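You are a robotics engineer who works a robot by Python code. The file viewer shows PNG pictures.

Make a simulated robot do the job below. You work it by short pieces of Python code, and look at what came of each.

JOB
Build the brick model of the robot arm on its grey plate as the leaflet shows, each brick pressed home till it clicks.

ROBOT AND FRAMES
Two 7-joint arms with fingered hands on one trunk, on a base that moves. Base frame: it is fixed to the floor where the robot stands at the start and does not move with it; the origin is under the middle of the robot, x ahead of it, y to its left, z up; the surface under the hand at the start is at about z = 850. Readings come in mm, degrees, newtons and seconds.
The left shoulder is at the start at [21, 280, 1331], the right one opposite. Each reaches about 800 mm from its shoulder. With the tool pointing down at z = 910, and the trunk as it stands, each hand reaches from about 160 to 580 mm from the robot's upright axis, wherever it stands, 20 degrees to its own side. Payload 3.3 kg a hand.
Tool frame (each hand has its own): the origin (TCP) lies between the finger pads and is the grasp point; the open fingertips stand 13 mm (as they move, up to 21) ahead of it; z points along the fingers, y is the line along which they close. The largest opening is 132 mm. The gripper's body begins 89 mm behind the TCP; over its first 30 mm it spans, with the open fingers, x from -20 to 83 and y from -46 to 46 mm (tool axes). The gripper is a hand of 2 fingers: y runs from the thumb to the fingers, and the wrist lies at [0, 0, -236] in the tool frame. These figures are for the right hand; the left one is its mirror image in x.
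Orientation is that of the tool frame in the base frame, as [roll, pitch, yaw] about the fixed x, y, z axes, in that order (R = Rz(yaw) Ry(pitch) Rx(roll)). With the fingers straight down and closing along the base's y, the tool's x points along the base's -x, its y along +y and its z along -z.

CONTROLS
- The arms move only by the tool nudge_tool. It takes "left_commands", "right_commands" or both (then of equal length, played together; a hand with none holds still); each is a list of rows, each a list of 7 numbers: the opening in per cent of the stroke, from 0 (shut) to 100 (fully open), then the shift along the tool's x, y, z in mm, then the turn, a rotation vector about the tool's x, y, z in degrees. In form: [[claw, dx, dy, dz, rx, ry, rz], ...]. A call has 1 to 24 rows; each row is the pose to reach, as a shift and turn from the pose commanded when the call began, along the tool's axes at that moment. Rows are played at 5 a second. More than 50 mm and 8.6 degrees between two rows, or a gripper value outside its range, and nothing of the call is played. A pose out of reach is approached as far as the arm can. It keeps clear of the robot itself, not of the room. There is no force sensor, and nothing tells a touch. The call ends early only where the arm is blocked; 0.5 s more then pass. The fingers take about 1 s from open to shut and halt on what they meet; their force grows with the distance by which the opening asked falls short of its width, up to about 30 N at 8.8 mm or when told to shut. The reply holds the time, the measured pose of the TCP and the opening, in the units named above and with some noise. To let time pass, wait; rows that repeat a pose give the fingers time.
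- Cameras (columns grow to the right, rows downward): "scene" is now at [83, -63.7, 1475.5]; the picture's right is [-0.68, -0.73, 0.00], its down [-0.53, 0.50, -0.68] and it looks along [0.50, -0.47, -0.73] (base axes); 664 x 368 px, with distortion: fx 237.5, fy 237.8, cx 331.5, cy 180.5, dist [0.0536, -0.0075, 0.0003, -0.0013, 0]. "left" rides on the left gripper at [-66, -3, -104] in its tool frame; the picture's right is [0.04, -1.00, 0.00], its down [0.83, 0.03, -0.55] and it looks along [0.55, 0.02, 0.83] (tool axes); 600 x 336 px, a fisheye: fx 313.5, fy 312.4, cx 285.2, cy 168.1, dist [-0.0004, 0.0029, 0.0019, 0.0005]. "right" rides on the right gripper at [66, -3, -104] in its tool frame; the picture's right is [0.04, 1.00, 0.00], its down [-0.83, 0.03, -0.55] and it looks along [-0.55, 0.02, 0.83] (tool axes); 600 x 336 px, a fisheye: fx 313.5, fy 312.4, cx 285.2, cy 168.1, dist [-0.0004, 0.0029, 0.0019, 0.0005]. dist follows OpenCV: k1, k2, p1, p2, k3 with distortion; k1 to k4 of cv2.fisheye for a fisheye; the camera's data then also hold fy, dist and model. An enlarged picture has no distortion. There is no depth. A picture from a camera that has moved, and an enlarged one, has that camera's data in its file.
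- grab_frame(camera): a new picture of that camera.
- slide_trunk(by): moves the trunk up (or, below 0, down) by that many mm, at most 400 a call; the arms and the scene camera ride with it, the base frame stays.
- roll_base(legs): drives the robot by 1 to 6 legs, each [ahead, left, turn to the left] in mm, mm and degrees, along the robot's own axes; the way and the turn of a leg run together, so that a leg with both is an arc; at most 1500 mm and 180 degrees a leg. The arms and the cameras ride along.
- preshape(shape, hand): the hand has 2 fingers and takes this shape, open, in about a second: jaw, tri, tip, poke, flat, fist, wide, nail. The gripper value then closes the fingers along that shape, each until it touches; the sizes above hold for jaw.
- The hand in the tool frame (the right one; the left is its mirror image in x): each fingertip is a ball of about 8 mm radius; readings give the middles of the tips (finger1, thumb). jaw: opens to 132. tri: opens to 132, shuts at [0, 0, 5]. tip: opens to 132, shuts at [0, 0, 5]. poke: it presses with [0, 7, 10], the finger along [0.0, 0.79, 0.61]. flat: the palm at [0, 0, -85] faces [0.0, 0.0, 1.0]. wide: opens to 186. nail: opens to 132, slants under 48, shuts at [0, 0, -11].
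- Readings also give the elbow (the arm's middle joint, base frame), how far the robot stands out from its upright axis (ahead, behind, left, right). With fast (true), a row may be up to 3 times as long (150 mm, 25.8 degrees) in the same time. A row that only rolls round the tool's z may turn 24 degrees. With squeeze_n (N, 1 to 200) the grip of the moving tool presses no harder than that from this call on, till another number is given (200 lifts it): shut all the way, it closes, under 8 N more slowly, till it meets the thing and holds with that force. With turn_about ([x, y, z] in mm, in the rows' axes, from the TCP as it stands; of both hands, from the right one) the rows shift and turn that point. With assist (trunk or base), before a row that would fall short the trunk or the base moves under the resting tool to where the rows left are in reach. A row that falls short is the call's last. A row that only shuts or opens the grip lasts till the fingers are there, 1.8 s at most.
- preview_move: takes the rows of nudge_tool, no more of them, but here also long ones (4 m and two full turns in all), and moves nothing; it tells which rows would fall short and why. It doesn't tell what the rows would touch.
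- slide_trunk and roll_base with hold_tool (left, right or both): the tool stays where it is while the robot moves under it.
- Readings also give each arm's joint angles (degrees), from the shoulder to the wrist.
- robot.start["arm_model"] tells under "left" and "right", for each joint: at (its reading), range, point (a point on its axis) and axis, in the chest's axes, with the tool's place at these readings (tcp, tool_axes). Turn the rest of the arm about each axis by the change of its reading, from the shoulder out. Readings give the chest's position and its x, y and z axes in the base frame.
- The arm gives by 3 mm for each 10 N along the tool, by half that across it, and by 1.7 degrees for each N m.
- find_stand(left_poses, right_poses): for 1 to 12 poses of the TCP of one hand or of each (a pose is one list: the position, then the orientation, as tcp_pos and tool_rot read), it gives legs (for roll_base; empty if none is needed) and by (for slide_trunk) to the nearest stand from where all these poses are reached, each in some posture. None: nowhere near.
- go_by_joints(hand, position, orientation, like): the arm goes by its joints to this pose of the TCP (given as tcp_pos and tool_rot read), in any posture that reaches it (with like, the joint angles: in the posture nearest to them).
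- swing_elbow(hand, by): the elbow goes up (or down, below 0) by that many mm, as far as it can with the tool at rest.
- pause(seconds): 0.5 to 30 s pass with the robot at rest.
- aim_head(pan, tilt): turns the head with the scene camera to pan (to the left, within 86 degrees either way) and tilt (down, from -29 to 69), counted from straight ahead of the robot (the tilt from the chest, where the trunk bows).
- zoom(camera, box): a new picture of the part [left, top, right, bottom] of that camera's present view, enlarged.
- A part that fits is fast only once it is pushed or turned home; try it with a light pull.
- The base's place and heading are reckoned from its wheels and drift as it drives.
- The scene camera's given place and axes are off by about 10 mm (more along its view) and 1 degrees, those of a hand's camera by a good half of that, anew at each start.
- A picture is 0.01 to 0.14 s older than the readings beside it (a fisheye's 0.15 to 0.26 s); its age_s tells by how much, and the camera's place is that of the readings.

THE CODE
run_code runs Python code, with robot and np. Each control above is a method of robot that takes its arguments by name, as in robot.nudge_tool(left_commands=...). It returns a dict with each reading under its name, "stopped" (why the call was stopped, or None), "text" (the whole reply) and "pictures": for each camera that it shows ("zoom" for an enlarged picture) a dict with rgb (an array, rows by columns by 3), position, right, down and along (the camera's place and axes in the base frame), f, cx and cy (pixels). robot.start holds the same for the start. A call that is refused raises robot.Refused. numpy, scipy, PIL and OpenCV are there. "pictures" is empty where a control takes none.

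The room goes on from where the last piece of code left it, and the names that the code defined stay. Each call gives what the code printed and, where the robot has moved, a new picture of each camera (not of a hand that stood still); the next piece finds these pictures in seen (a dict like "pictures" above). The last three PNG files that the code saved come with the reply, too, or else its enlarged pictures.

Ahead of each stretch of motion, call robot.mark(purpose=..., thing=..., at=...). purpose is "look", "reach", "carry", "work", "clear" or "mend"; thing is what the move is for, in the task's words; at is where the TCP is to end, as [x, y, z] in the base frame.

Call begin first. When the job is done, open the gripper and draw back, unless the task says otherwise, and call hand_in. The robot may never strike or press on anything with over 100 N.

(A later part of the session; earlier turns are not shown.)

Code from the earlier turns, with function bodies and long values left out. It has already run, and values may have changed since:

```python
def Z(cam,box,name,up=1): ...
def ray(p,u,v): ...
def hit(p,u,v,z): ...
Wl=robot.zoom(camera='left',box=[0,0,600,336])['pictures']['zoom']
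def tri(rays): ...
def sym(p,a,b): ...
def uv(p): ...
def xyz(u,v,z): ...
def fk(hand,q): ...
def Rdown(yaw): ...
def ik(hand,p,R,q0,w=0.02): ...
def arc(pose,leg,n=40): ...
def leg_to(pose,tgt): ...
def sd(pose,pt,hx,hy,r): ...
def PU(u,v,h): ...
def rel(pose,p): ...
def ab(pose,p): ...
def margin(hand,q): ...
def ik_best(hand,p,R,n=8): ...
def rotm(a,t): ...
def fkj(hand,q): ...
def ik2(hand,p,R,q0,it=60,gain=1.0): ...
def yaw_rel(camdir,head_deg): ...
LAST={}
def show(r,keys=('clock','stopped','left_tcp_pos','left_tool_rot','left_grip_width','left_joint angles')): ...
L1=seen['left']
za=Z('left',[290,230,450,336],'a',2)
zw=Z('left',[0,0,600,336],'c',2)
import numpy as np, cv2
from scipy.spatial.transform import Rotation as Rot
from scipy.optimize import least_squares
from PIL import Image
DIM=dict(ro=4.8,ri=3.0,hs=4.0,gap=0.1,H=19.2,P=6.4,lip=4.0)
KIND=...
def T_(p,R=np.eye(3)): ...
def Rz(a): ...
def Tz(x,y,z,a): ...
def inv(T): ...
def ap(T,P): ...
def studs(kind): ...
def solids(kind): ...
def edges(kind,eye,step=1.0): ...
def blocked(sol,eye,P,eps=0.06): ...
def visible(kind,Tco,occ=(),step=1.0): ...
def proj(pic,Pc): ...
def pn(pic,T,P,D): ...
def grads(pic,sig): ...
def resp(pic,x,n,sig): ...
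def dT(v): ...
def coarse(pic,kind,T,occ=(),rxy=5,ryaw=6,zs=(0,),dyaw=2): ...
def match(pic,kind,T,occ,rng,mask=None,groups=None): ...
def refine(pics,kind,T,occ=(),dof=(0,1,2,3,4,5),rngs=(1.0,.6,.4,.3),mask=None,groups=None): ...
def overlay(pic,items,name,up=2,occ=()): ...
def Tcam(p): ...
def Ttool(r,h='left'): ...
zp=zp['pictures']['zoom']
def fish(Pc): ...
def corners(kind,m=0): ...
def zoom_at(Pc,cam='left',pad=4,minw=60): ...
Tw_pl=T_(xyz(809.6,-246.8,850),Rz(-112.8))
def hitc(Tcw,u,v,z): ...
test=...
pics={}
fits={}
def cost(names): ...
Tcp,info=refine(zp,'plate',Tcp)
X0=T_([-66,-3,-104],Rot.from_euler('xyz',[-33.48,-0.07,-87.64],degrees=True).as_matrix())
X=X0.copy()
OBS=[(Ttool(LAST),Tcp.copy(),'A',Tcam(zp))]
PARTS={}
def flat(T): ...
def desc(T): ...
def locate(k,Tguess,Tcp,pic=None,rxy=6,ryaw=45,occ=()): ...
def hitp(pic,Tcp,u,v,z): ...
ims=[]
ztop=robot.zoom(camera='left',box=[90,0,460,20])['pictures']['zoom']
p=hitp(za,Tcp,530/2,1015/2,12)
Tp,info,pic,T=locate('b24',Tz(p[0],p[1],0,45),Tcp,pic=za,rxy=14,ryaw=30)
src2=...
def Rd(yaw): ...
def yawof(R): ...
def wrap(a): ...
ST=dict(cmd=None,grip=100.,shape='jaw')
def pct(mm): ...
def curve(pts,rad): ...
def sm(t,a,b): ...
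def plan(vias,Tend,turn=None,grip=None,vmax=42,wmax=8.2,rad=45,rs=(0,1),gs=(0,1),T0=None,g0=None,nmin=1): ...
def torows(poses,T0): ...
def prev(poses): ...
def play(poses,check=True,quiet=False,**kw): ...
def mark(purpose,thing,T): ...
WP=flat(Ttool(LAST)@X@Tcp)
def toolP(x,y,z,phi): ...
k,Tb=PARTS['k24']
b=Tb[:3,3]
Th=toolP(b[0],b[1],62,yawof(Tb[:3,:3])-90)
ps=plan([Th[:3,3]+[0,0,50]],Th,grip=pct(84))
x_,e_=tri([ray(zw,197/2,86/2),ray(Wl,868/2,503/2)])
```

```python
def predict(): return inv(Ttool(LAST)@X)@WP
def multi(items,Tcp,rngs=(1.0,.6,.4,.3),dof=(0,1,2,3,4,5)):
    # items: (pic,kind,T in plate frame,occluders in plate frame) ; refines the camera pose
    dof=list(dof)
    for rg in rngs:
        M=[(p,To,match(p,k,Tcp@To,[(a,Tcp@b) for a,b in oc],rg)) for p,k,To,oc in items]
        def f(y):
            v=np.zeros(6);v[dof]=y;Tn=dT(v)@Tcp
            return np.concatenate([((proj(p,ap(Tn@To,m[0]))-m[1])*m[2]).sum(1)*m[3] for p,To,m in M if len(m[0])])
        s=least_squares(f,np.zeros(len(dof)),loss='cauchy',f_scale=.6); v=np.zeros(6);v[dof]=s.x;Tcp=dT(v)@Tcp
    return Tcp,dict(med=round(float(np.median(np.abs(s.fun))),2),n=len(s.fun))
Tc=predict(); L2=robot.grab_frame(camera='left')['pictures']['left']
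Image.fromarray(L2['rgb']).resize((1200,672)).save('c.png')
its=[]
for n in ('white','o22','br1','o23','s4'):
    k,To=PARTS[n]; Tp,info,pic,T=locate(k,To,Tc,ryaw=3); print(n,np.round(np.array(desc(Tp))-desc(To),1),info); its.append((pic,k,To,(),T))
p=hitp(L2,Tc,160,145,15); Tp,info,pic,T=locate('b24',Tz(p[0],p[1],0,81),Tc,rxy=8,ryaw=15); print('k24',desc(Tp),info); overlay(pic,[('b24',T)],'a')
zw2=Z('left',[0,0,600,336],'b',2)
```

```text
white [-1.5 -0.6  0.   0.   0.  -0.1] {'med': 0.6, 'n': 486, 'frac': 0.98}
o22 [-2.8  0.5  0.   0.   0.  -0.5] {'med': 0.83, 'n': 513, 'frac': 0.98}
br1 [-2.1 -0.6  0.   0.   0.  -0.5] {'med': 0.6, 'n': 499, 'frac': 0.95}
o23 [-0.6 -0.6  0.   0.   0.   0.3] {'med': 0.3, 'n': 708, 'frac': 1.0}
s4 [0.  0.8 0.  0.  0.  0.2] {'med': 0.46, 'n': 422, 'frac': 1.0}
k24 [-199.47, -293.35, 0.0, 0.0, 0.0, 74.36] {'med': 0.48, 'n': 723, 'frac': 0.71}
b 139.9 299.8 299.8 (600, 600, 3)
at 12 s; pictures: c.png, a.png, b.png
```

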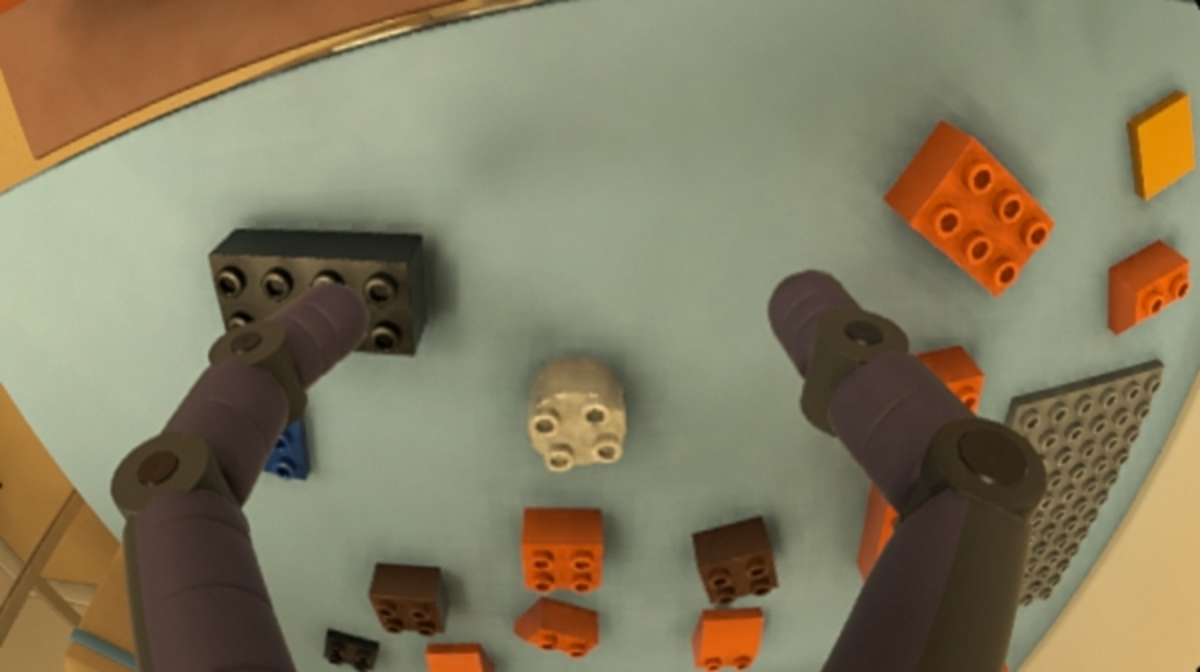

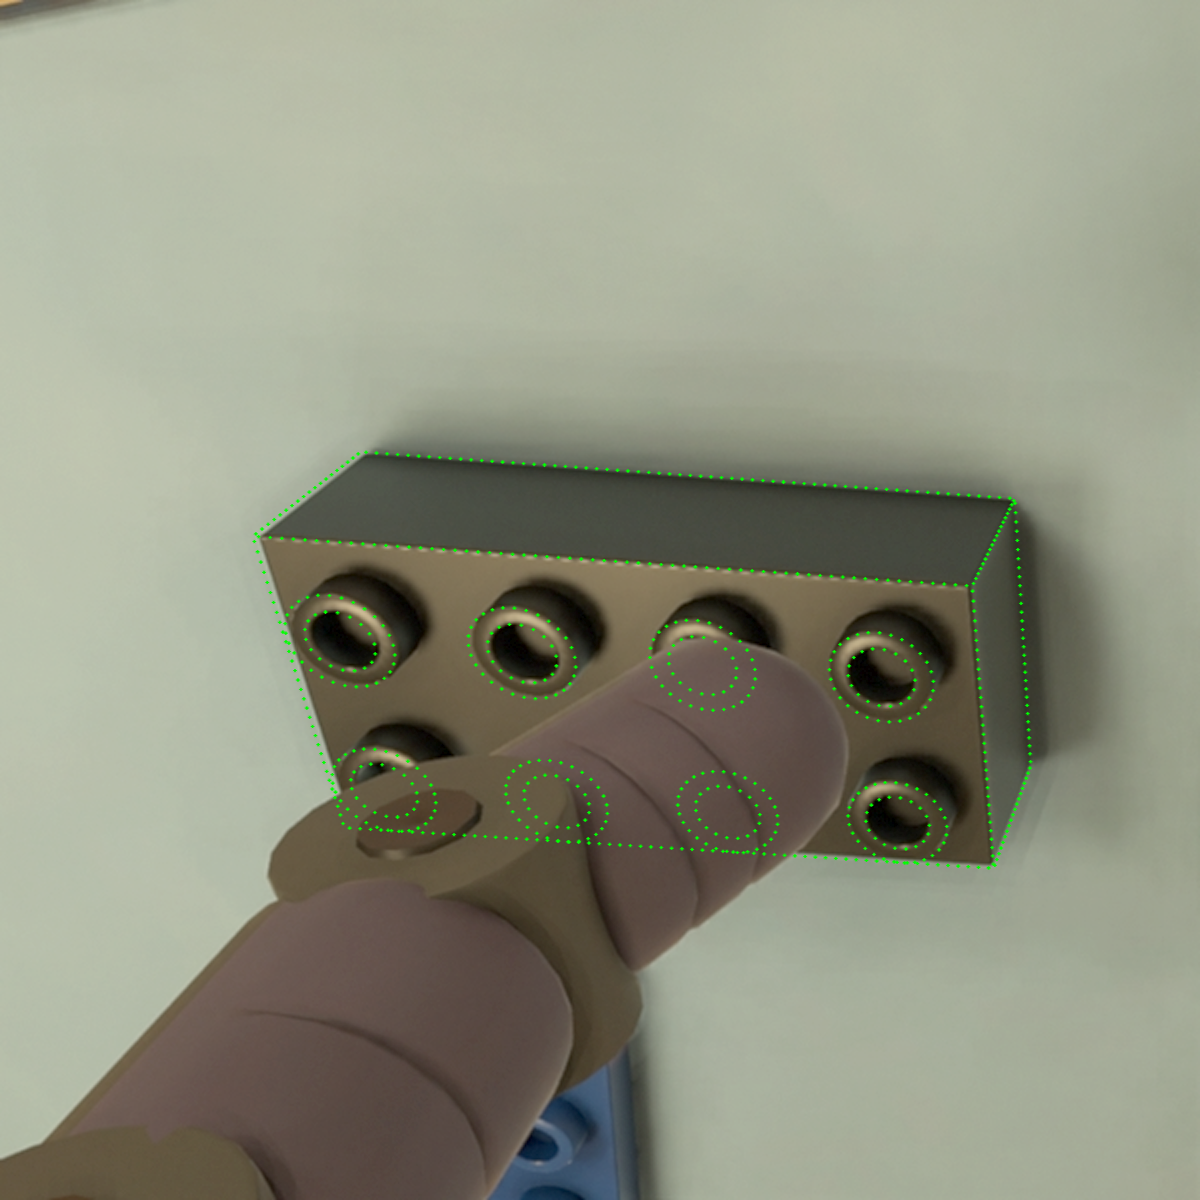

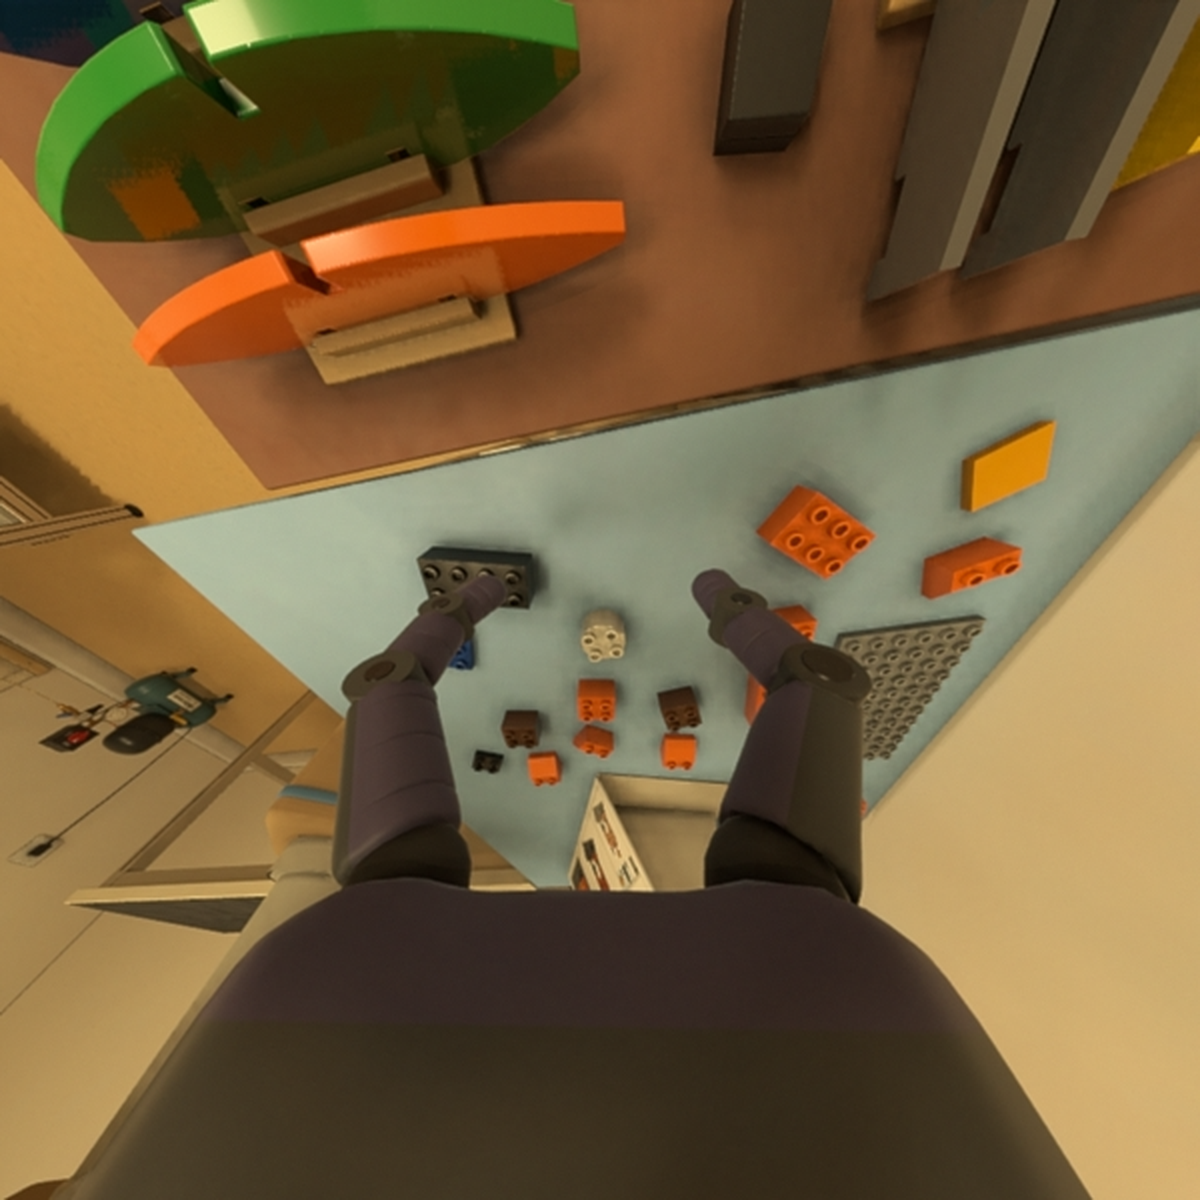

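```python
PARTS['k24']=('b24',Tp); pick_pic=pic
# initial 6-dof camera pose from the single fits, then joint refinement
from scipy.optimize import least_squares
def f(y):
    Tn=dT(y)@Tc; return np.concatenate([(proj(L2,ap(Tn@To,corners(k)))-proj(L2,ap(T,corners(k)))).ravel() for pic,k,To,oc,T in its])
Tc2=dT(least_squares(f,np.zeros(6)).x)@Tc
zpl=robot.zoom(camera='left',box=[500,175,590,300])['pictures']['zoom']
Tc2,info=multi([i[:4] for i in its]+[(zpl,'plate',np.eye(4),())],Tc2,rngs=(1.2,1,.6,.4,.3)); print(info,desc(Tc2@inv(Tc)))
print('plate world',desc(Ttool(LAST)@X@Tc2))
Xp=inv(Ttool(LAST))@Tcam(L2); print('reported mount',desc(Xp))
ims=[]
TIPS=[]
for t in LAST['left_fingertips']:
    c=ap(inv(X),np.array(t)); pic=zoom_at(c+np.array([[-12,-12,0],[12,12,0]]),minw=70); TIPS.append((pic,t))
    im=pic['rgb'].copy(); d=c/np.linalg.norm(c); e1=np.cross(d,[0,1,0]); e1/=np.linalg.norm(e1); e2=np.cross(d,e1)
    for w in np.arange(0,6.28,.1):
        x=proj(pic,(c+8*(np.cos(w)*e1+np.sin(w)*e2))[None])[0]; cv2.circle(im,(int(x[0]),int(x[1])),1,(0,255,0),-1)
    ims.append(im)
Image.fromarray(np.hstack(ims)).save('a.png'); overlay(zpl,[('plate',Tc2)],'b');
```

```text
{'med': 0.46, 'n': 3929} [-2.23, -0.09, 0.78, 0.24, 0.47, 0.2]
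plate world [660.18, -530.63, 854.11, 0.54, 0.14, -112.79]
reported mount [-65.99, -0.57, -105.61, -33.6, -0.02, -87.53]
at 12 s; pictures: a.png, b.png
```

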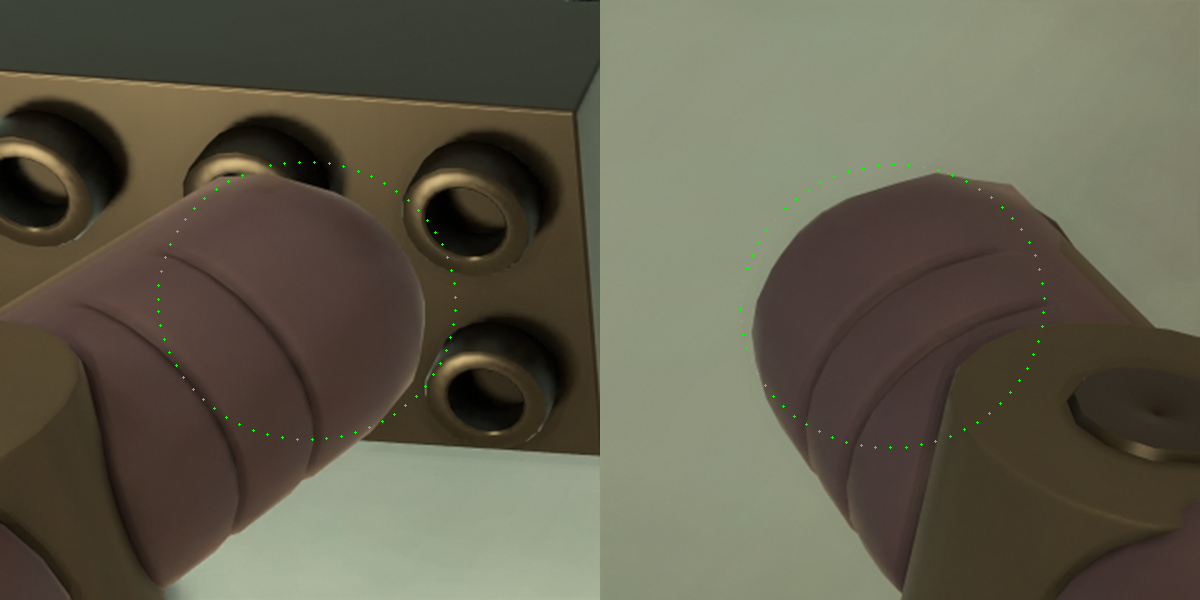

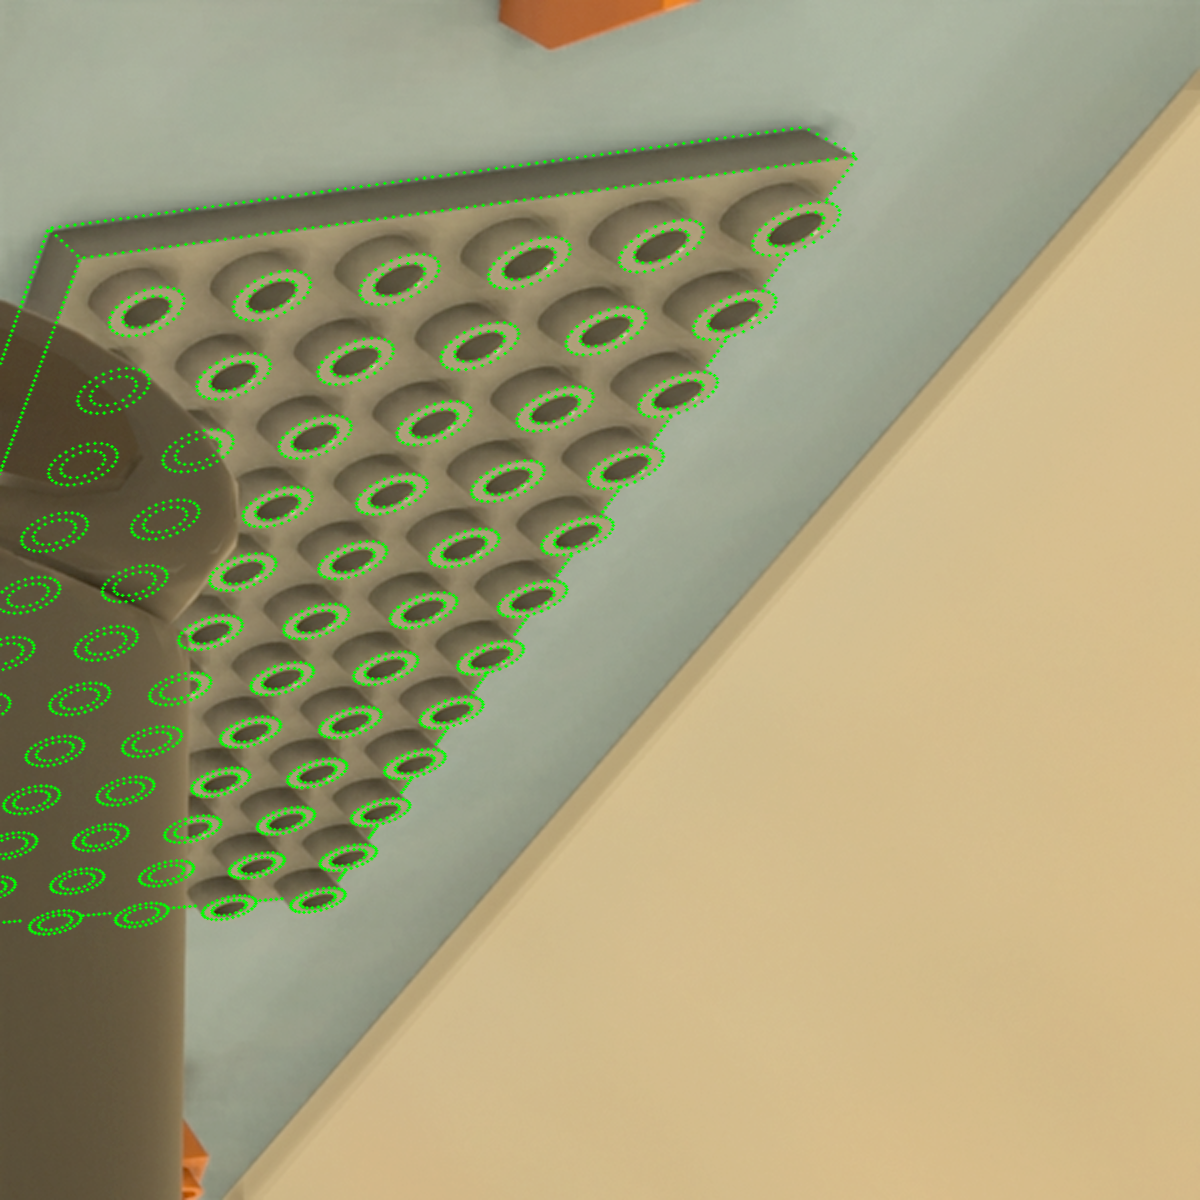

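```python
OBS=[(OBS[0][0],Tcp.copy(),'A',OBS[0][3]),(Ttool(LAST),Tc2.copy(),'A',Tcam(L2))]
def calib(verbose=True):
    global X,WPS
    stands=sorted(set(o[2] for o in OBS))
    tipc=ap(inv(X0),np.array([0,0,5.7]))+np.array([-0.45,0.6,0])
    def f(y):
        Xn=X0@dT(y[:6]); out=[y[:3]/5,y[3:6]/.6]
        c=ap(inv(Xn),np.array([0,0,5.7])); out.append((c[:2]/c[2]-tipc[:2]/tipc[2])*tipc[2]/1.0); out.append([(c[2]-(tipc[2]-2.5))/3])
        for Tt,Tcp_,s,Trep in OBS:
            i=7+3*stands.index(s); W=Tz(y[i],y[i+1],y[6],y[i+2])
            for Tq in (Tt,Trep@inv(X0)):
                E=inv(Tq)@W@inv(Tcp_)@inv(Xn); out+=[E[:3,3]/1.0,np.degrees(Rot.from_matrix(E[:3,:3]).as_rotvec())/.2]
        return np.concatenate(out)
    y0=[0]*6+[851]
    for s in stands:
        o=[o for o in OBS if o[2]==s][0]; W=o[0]@X@o[1]; y0+=[W[0,3],W[1,3],yawof(W[:3,:3])]
    s=least_squares(f,np.array(y0,float),loss='soft_l1'); y=s.x; X=X0@dT(y[:6])
    WPS={st:Tz(y[7+3*i],y[8+3*i],y[6],y[9+3*i]) for i,st in enumerate(stands)}
    if verbose: print('X',desc(X),{k:desc(v) for k,v in WPS.items()},'rms',np.sqrt(np.mean(s.fun**2)).round(2))
calib(); WP=WPS['A']
Tp,info,pic,T=locate('b24',PARTS['k24'][1],Tc2,pic=pick_pic,rxy=2,ryaw=3); print(desc(Tp),info); PARTS['k24']=('b24',Tp)
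def cmd_for(Tcp_now,Tgoal_P):
    # commanded pose that brings the tool to Tgoal_P (plate frame), by the camera's present measure
    Tnow_P=inv(Tcp_now)@inv(X)
    dp=WP[:3,:3]@(Tgoal_P[:3,3]-Tnow_P[:3,3]); dy=wrap(yawof(Tgoal_P[:3,:3])-yawof(Tnow_P[:3,:3]))
    return T_(ST['cmd'][:3,3]+dp,Rd(yawof(ST['cmd'][:3,:3])+dy))
Gp=T_([Tp[0,3],Tp[1,3],20],Rd(yawof(Tp[:3,:3])-90))
Tg=cmd_for(Tc2,Gp); print(desc(Tg),desc(WP@Gp))
mark('reach','black 2x4 brick',Tg)
ps=plan([Tg[:3,3]+[0,0,36]],Tg,vmax=28,rad=22,rs=(0,.6))
r=play(ps)
Tc=predict(); Tp2,info,pic,T=locate('b24',Tp,Tc,rxy=4,ryaw=3); T,info=refine(pic,'b24',T); print('brick in tool',desc(X@T),info); overlay(pic,[('b24',T)],'a');
```

```text
X [-65.8, -4.29, -101.92, -33.65, -0.57, -87.66] {'A': [658.53, -530.78, 850.97, 0.0, 0.0, -112.82]} rms 0.51
[-198.49, -293.44, 0.0, 0.0, 0.0, 74.41] {'med': 0.4, 'n': 791, 'frac': 0.77}
[465.48, -235.3, 869.59, 180.0, 0.0, -128.69] [465.04, -234.03, 870.97, -180.0, 0.0, -128.41]
t 13.9 rows 6 err(tool) [0.23, 0.44, -0.51, 0.0, 0.1, -0.19] w 82.7 tips [[-0.7, 49.4, 6.0], [0.2, -49.2, 5.5]] q [11.6, 103.1, -92.5, 123.0, -9.5, -19.8, -62.9]
brick in tool [1.0, 3.95, 19.75, 178.28, 1.0, -91.17] {'med': 0.5, 'n': 675, 'frac': 0.71}
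at 14 s; pictures: scene, left, a.png
```

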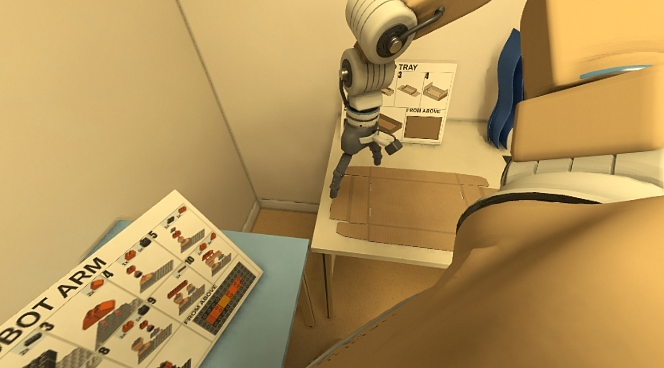

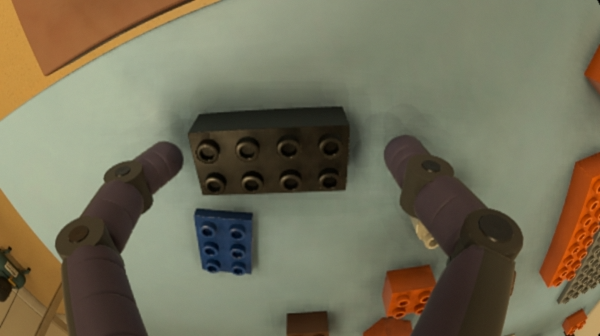

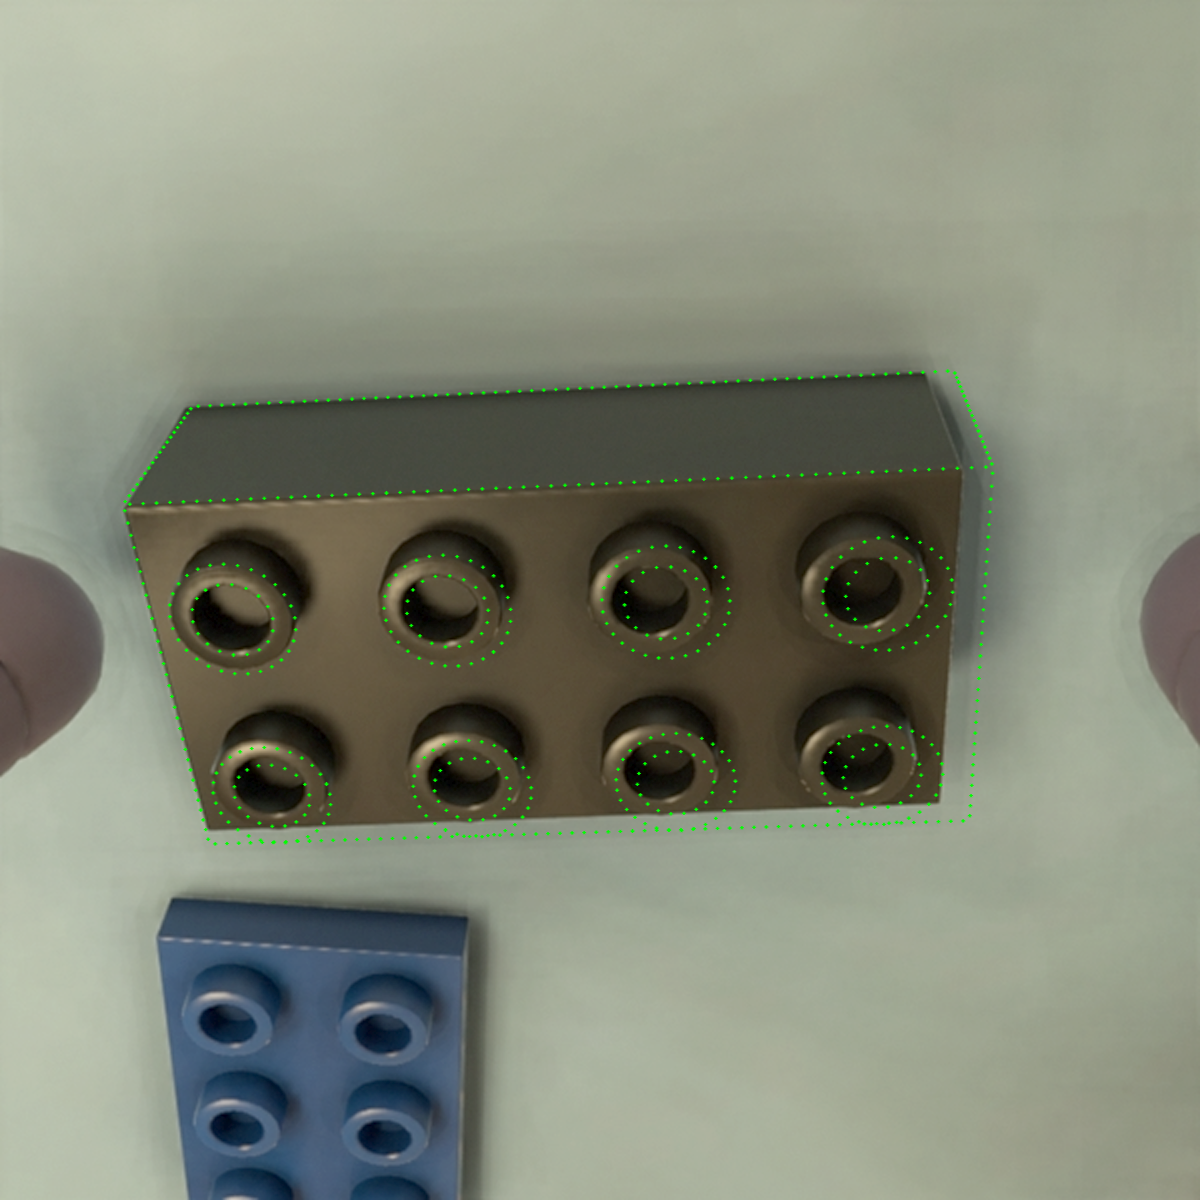

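```python
def coarse3(pic,kind,T,occ=(),rxy=3,rd=6,ryaw=0,dyaw=2,mask=None):
    # search in the picture plane and along the line of sight
    P,D,G=visible(kind,T,occ,1.5 if kind!='plate' else 3); s=pic['f']/T[2,3]; sig=round(max(1.0,s*.3),1); best=(-1,T)
    if mask is not None:
        m=mask(P,proj(pic,ap(T,P))); P,D=P[m],D[m]
    c=ap(T,np.array([0,0,DIM[KIND[kind][2]]])); d=c/np.linalg.norm(c)
    g=np.arange(-rxy,rxy+.01,.5); O=np.array([(a,b,0) for a in g for b in g])
    for w in np.arange(-ryaw,ryaw+.01,dyaw):
        Tw=T@Tz(0,0,0,w); x,n=pn(pic,Tw,P,D); Pw=ap(Tw,P)
        for dd in np.arange(-rd,rd+.01,1.5):
            Xp=proj(pic,(Pw[None]+(O+d*dd)[:,None]).reshape(-1,3)).reshape(len(O),len(P),2)
            sc=np.sqrt(np.minimum(resp(pic,Xp,n[None],sig),.15)).mean(1); i=sc.argmax()
            if sc[i]>best[0]: best=(sc[i],T_(O[i]+d*dd)@Tw)
    return best[1]
T=coarse3(pic,'b24',T); T,info=refine(pic,'b24',T); print('brick in tool',desc(X@T),info); overlay(pic,[('b24',T)],'a'); Tk=T
print('in plate frame',desc(inv(Tc)@T))
for n in ('blue','o22'):
    k,To=PARTS[n]; T=Tc@To; pc=zoom_at(ap(T,corners(k,8))); T=coarse3(pc,k,T,rxy=7,rd=8); T,info=refine(pc,k,T); print(n,desc(inv(Tc)@T),desc(To),info)
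T=coarse3(pick_pic,'b24',Tc2@Tp); T,info=refine(pick_pic,'b24',T); print('earlier view',desc(inv(Tc2)@T),info)
T=coarse3(ztop,'b24',Tcp@Tz(-204.7,-214.6,0,80.84)); T,info=refine(ztop,'b24',T); print('first view',desc(inv(Tcp)@T),info)
L3=robot.grab_frame(camera='left')['pictures']['left']; print(desc(inv(Ttool(LAST))@Tcam(L3)))
```

```text
brick in tool [2.64, 5.72, 24.13, 179.82, -0.16, -90.78] {'med': 0.32, 'n': 920, 'frac': 0.98}
in plate frame [-196.37, -299.24, -4.99, -0.28, 0.16, 75.09]
blue [-141.84, -347.43, -5.03, -0.04, -0.02, -22.48] [-143.63, -346.33, 0.0, 0.0, 0.0, -22.31] {'med': 0.29, 'n': 736, 'frac': 0.99}
o22 [-60.32, -246.33, -5.26, 0.02, -0.06, -11.22] [-62.68, -245.66, 0.0, 0.0, 0.0, -10.92] {'med': 0.32, 'n': 492, 'frac': 0.83}
earlier view [-198.42, -293.52, 0.05, -0.34, 0.44, 74.22] {'med': 0.32, 'n': 792, 'frac': 0.77}
first view [-204.71, -214.95, -0.94, -0.4, -0.33, 80.87] {'med': 0.27, 'n': 913, 'frac': 0.89}
[-66.92, -2.59, -104.12, -33.42, -0.12, -87.7]
at 14 s; pictures: a.png
```

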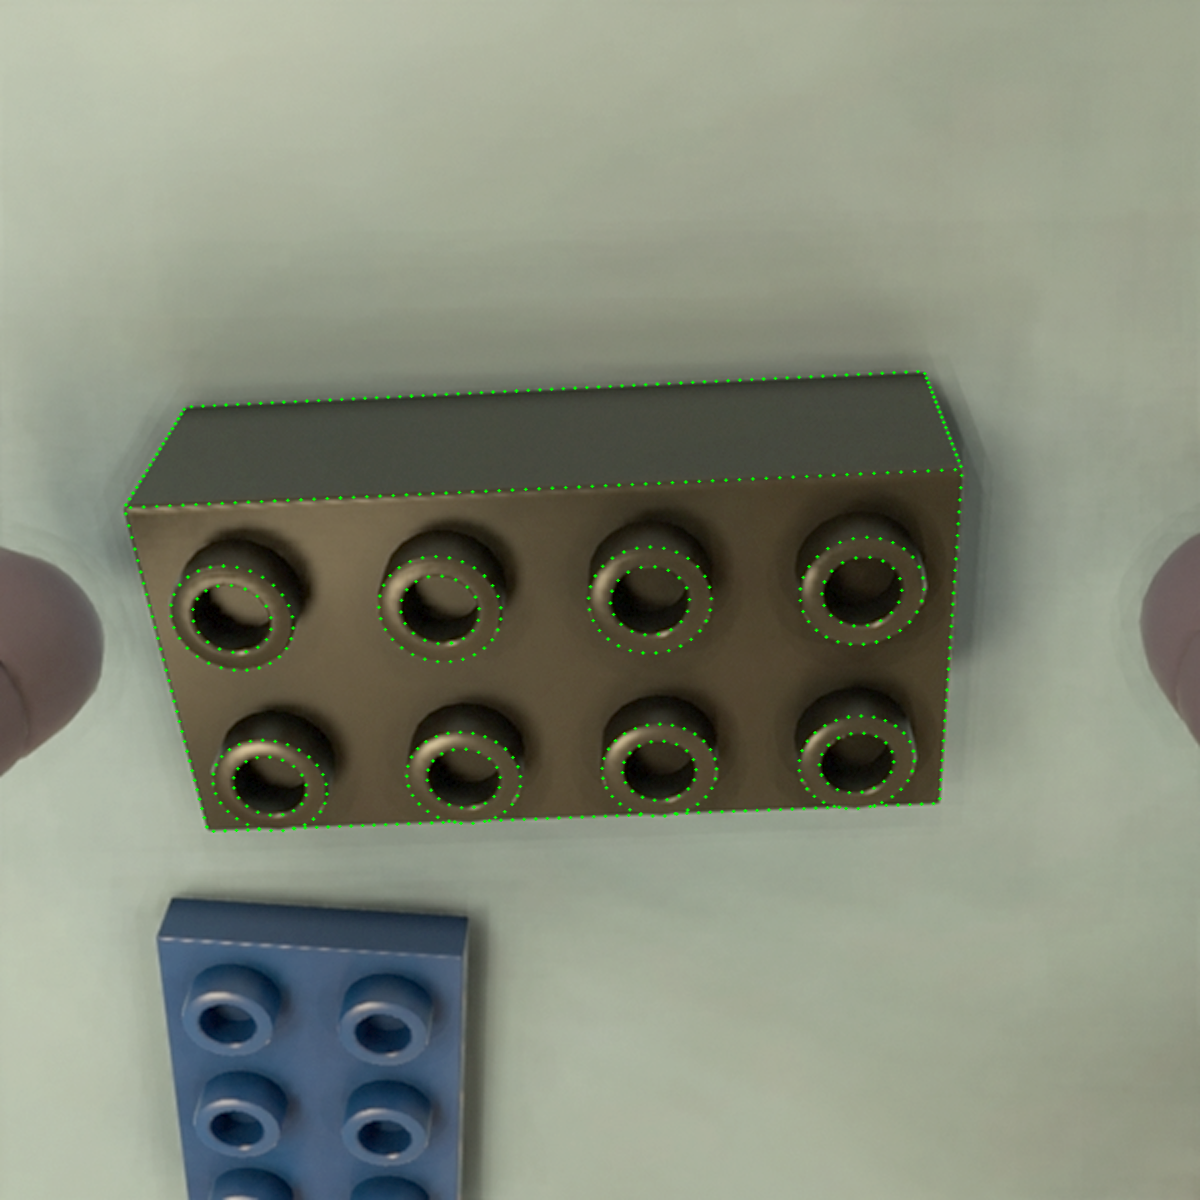

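```python
print(L3['age_s'],pic['age_s'])
r=robot.pause(seconds=0.5); show(r); print(desc(inv(ST['cmd'])@Ttool(r)))
pic=zoom_at(ap(Tk,corners('b24',6))); T=coarse3(pic,'b24',Tk,rxy=4,rd=8); T,info=refine(pic,'b24',T); print('brick in tool',desc(X@T),info)
print(desc(inv(Ttool(LAST))@Tcam(pic)))
```

```text
0.202 0.202
clock 14.4 | stopped None | tcp_pos [464.8, -235.3, 870.3] | tool_rot [-180.0, -0.1, -128.5] | grip_width 82.7 | joint angles [11.6, 103.2, -92.5, 123.1, -9.5, -19.8, -62.9]
[0.43, 0.53, -0.71, 0.0, 0.1, -0.19]
brick in tool [2.03, 5.13, 19.92, 179.72, -0.19, -90.75] {'med': 0.34, 'n': 921, 'frac': 0.99}
[-66.78, -2.58, -104.22, -33.41, -0.11, -87.71]
at 14 s; pictures: scene, 085_zoom.png
```

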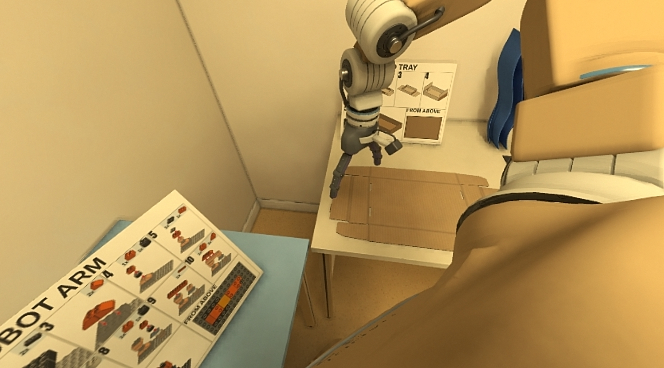

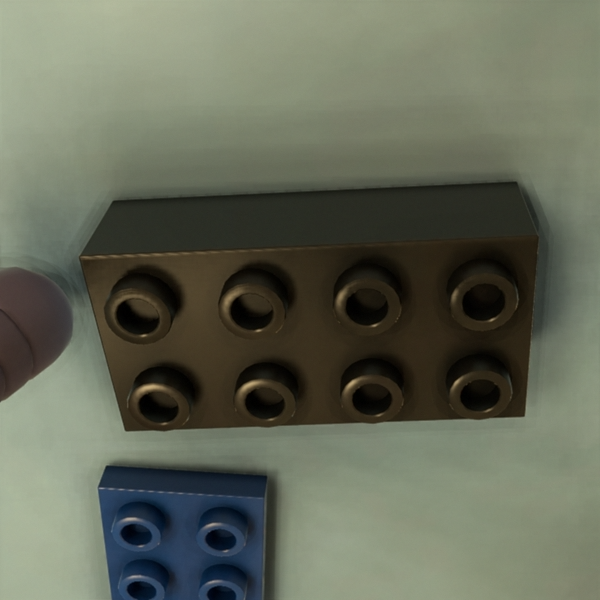

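```python
def settle():
    r=robot.pause(seconds=0.5); LAST.update({k:v for k,v in r.items() if k!='pictures'}); return r
B=X@T
Tg=ST['cmd']@Tz(B[0,3],B[1,3],0,yawof(B[:3,:3])+90)
r=play([(pct(76),Tg),(0,Tg)],check=False); settle()
def held(kind,Bguess,rxy=3,rd=4,ryaw=2,name=None,mask=None):
    T=inv(X)@Bguess; pic=zoom_at(ap(T,corners(kind,4))); T=coarse3(pic,kind,T,rxy=rxy,rd=rd,ryaw=ryaw,mask=mask); T,info=refine(pic,kind,T,mask=mask)
    print('held in tool',desc(X@T),info)
    if name: overlay(pic,[(kind,T)],name)
    return X@T,pic
HB,pic=held('b24',T_([0,0,20],Rot.from_euler('xyz',[180,0,-90],degrees=True).as_matrix()),name='a')
print(LAST['left_grip_width'],LAST['left_fingertips'])
```

```text
t 16.2 rows 2 err(tool) [-0.25, -0.69, 0.49, -0.2, 0.0, -0.04] w 56.3 tips [[0.3, 36.0, 4.9], [0.6, -37.1, 4.3]] q [11.4, 103.0, -93.1, 123.7, -8.7, -20.6, -62.7]
held in tool [-0.11, 0.88, 18.55, 179.68, -0.38, -90.14] {'med': 0.32, 'n': 915, 'frac': 0.98}
56.3 [[0.3, 36.0, 4.9], [0.6, -37.1, 4.3]]
at 17 s; pictures: scene, left, a.png
```

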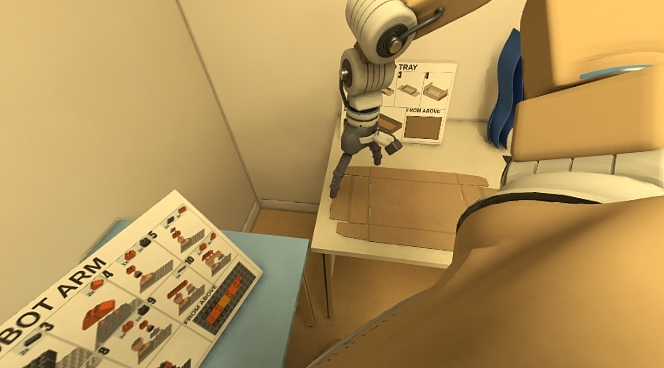

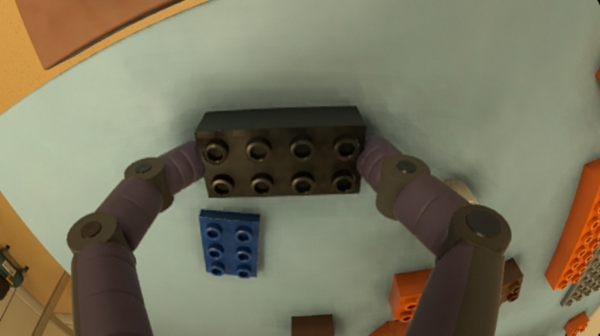

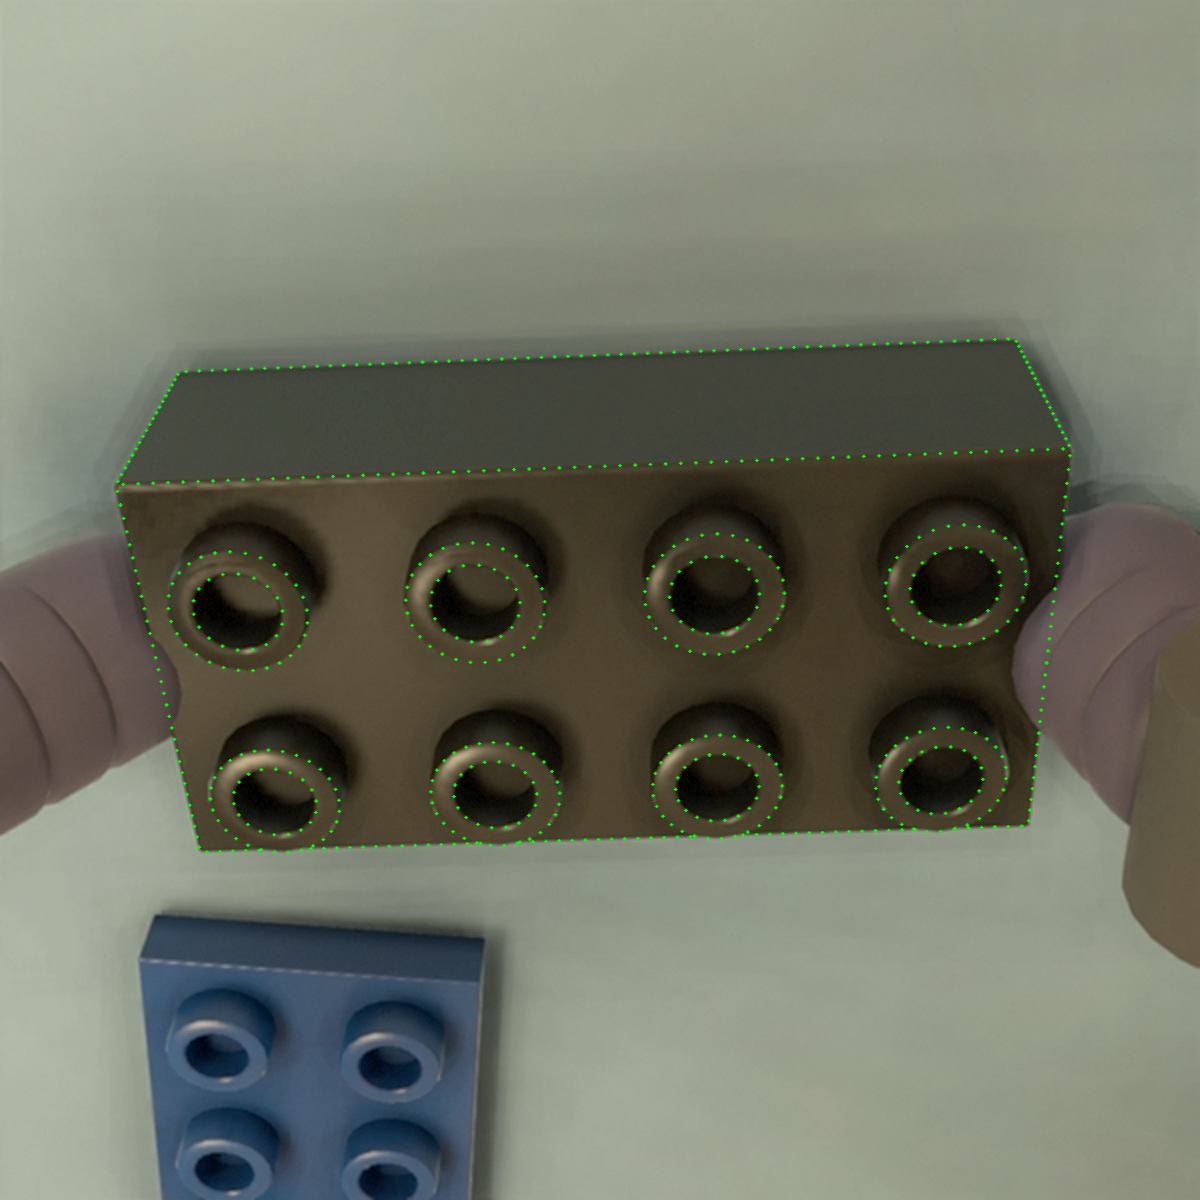

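```python
BUILT=[('plate',np.eye(4))]
def hover_pose(Ttar,HB,h):
    G=WP@T_([0,0,h])@Ttar@inv(HB); return T_((WP@T_([0,0,h])@Ttar)[:3,3]-Rd(yawof(G[:3,:3]))@HB[:3,3],Rd(yawof(G[:3,:3])))
Ttar=Tz(-48,16,6.4,180)   # brick x along -x  <-> tool phi = +90
Th=hover_pose(Ttar,HB,14); print(desc(inv(WP)@Th))
mark('carry','black 2x4 brick',hover_pose(Ttar,HB,0))
p0_=ST['cmd'][:3,3]
ps=plan([p0_+[0,0,58],Th[:3,3]+[0,0,36]],Th,rs=(.08,.92),rad=35)
r=play(ps); settle()
Tc=predict()
def see_plate(Tc,occ=(),box=None,rxy=5):
    x=fish(ap(Tc,corners('plate')))
    if box is None: box=[int(max(0,x[:,0].min()-5)),int(max(0,x[:,1].min()-5)),int(min(600,x[:,0].max()+5)),int(min(336,x[:,1].max()+5))]
    pic=robot.zoom(camera='left',box=box)['pictures']['zoom']
    T=coarse3(pic,'plate',Tc,occ,rxy=rxy,rd=4.5); T,info=refine(pic,'plate',T,occ); print('plate',info,'f',pic['f'])
    return T,pic
HB,hp=held('b24',HB)
Tc,pp=see_plate(Tc,occ=[('b24',inv(X)@HB)],box=[150,60,420,260])
print('plate world',desc(Ttool(LAST)@X@Tc)); print('brick rel target',desc(inv(Ttar)@inv(Tc)@inv(X)@HB))
overlay(pp,[('plate',Tc),('b24',inv(X)@HB)],'a');
```

```text
[-48.88, 16.11, 38.95, 180.0, 0.0, 89.86]
t 20.4 rows 16 err(tool) [0.15, -1.34, -0.68, 0.2, -0.4, -0.16] w 56.3 tips [[0.3, 36.0, 4.9], [0.6, -37.1, 4.3]] q [64.0, 49.5, -64.4, 22.6, -76.5, -11.0, 8.1]
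held in tool [0.07, 0.74, 18.82, 179.61, -0.19, -90.07] {'med': 0.27, 'n': 916, 'frac': 0.98}
plate {'med': 0.22, 'n': 629, 'frac': 0.85} f 624.6
plate world [658.85, -530.88, 851.27, -0.15, -0.18, -112.84]
brick rel target [1.62, 0.02, 14.21, -0.25, -0.19, 0.12]
at 21 s; pictures: scene, left, a.png
```

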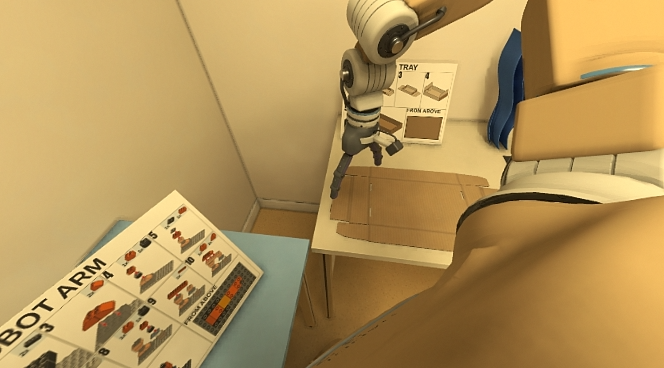

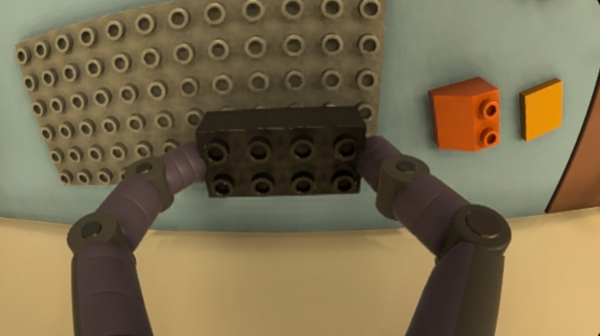

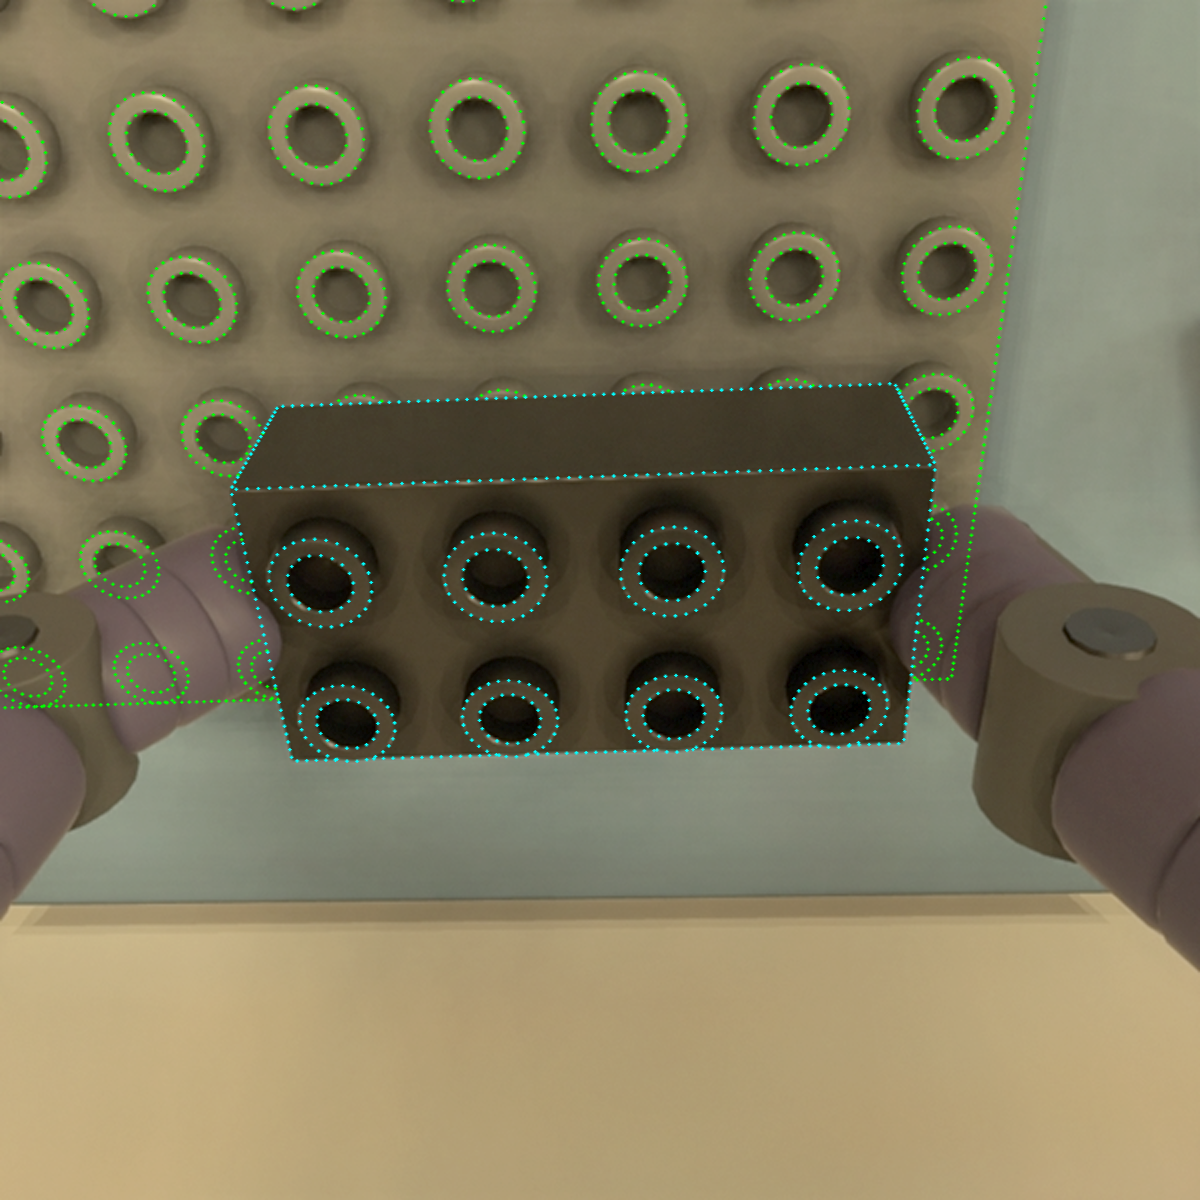

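```python
OBS.append((Ttool(LAST),Tc.copy(),'A',Tcam(pp))); calib(); WP=WPS['A']
def rel_err(Tc,HB,Ttar): return inv(Ttar)@inv(Tc)@inv(X)@HB
def cmd_place(Tc,HB,Ttar,h,tilt=False):
    Bn=inv(Tc)@inv(X)@HB                      # brick now, plate frame
    Bw=ST['cmd']@HB
    Rwp=WP[:3,:3]
    dR=Rwp@Ttar[:3,:3]@Bn[:3,:3].T@Rwp.T if tilt else Rz(wrap(yawof(Ttar[:3,:3])-yawof(Bn[:3,:3])))
    pn_=Bw[:3,3]+Rwp@(Ttar[:3,3]+[0,0,h]-Bn[:3,3]); Rn=dR@ST['cmd'][:3,:3]
    return T_(pn_-Rn@HB[:3,3],Rn)
HB=X@refine(hp,'b24',coarse3(hp,'b24',inv(X)@HB,rxy=2,rd=3))[0]
T1=cmd_place(Tc,HB,Ttar,5.8)
print(prev([(0,T_([0,0,-20])@T1)]))
r=play([(0,T1)]); settle()
HB,hp=held('b24',HB,rxy=1,rd=1.5,ryaw=0)
Tc,pp=see_plate(predict(),occ=[('b24',inv(X)@HB)],box=[150,60,420,260],rxy=2)
print('plate world',desc(Ttool(LAST)@X@Tc)); print('brick rel target',desc(rel_err(Tc,HB,Ttar)))
```

```text
X [-65.82, -4.05, -101.89, -33.66, -0.53, -87.69] {'A': [658.45, -530.64, 850.84, 0.0, 0.0, -112.8]} rms 0.51
every row is in reach
left fingertips at the last pose, as now bent (base frame): [[678.0, -525.0, 856.0], [707.0, -458.0, 857.0]]
t 21.9 rows 1 err(tool) [2.4, -0.9, -1.4, 0.2, -0.3, -0.28] w 56.3 tips [[0.3, 36.0, 4.9], [0.6, -37.1, 4.3]] q [66.3, 47.1, -74.3, 19.0, -74.2, -3.2, 9.3]
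held in tool [0.16, 0.88, 18.83, 179.61, -0.12, -90.12] {'med': 0.26, 'n': 923, 'frac': 0.99}
plate {'med': 0.24, 'n': 609, 'frac': 0.83} f 624.6
plate world [659.38, -531.56, 851.83, 0.02, -0.09, -112.79]
brick rel target [-0.26, -1.42, 5.81, -0.08, -0.17, 0.11]
at 22 s; pictures: scene, left, 101_zoom.png, 102_zoom.png
```

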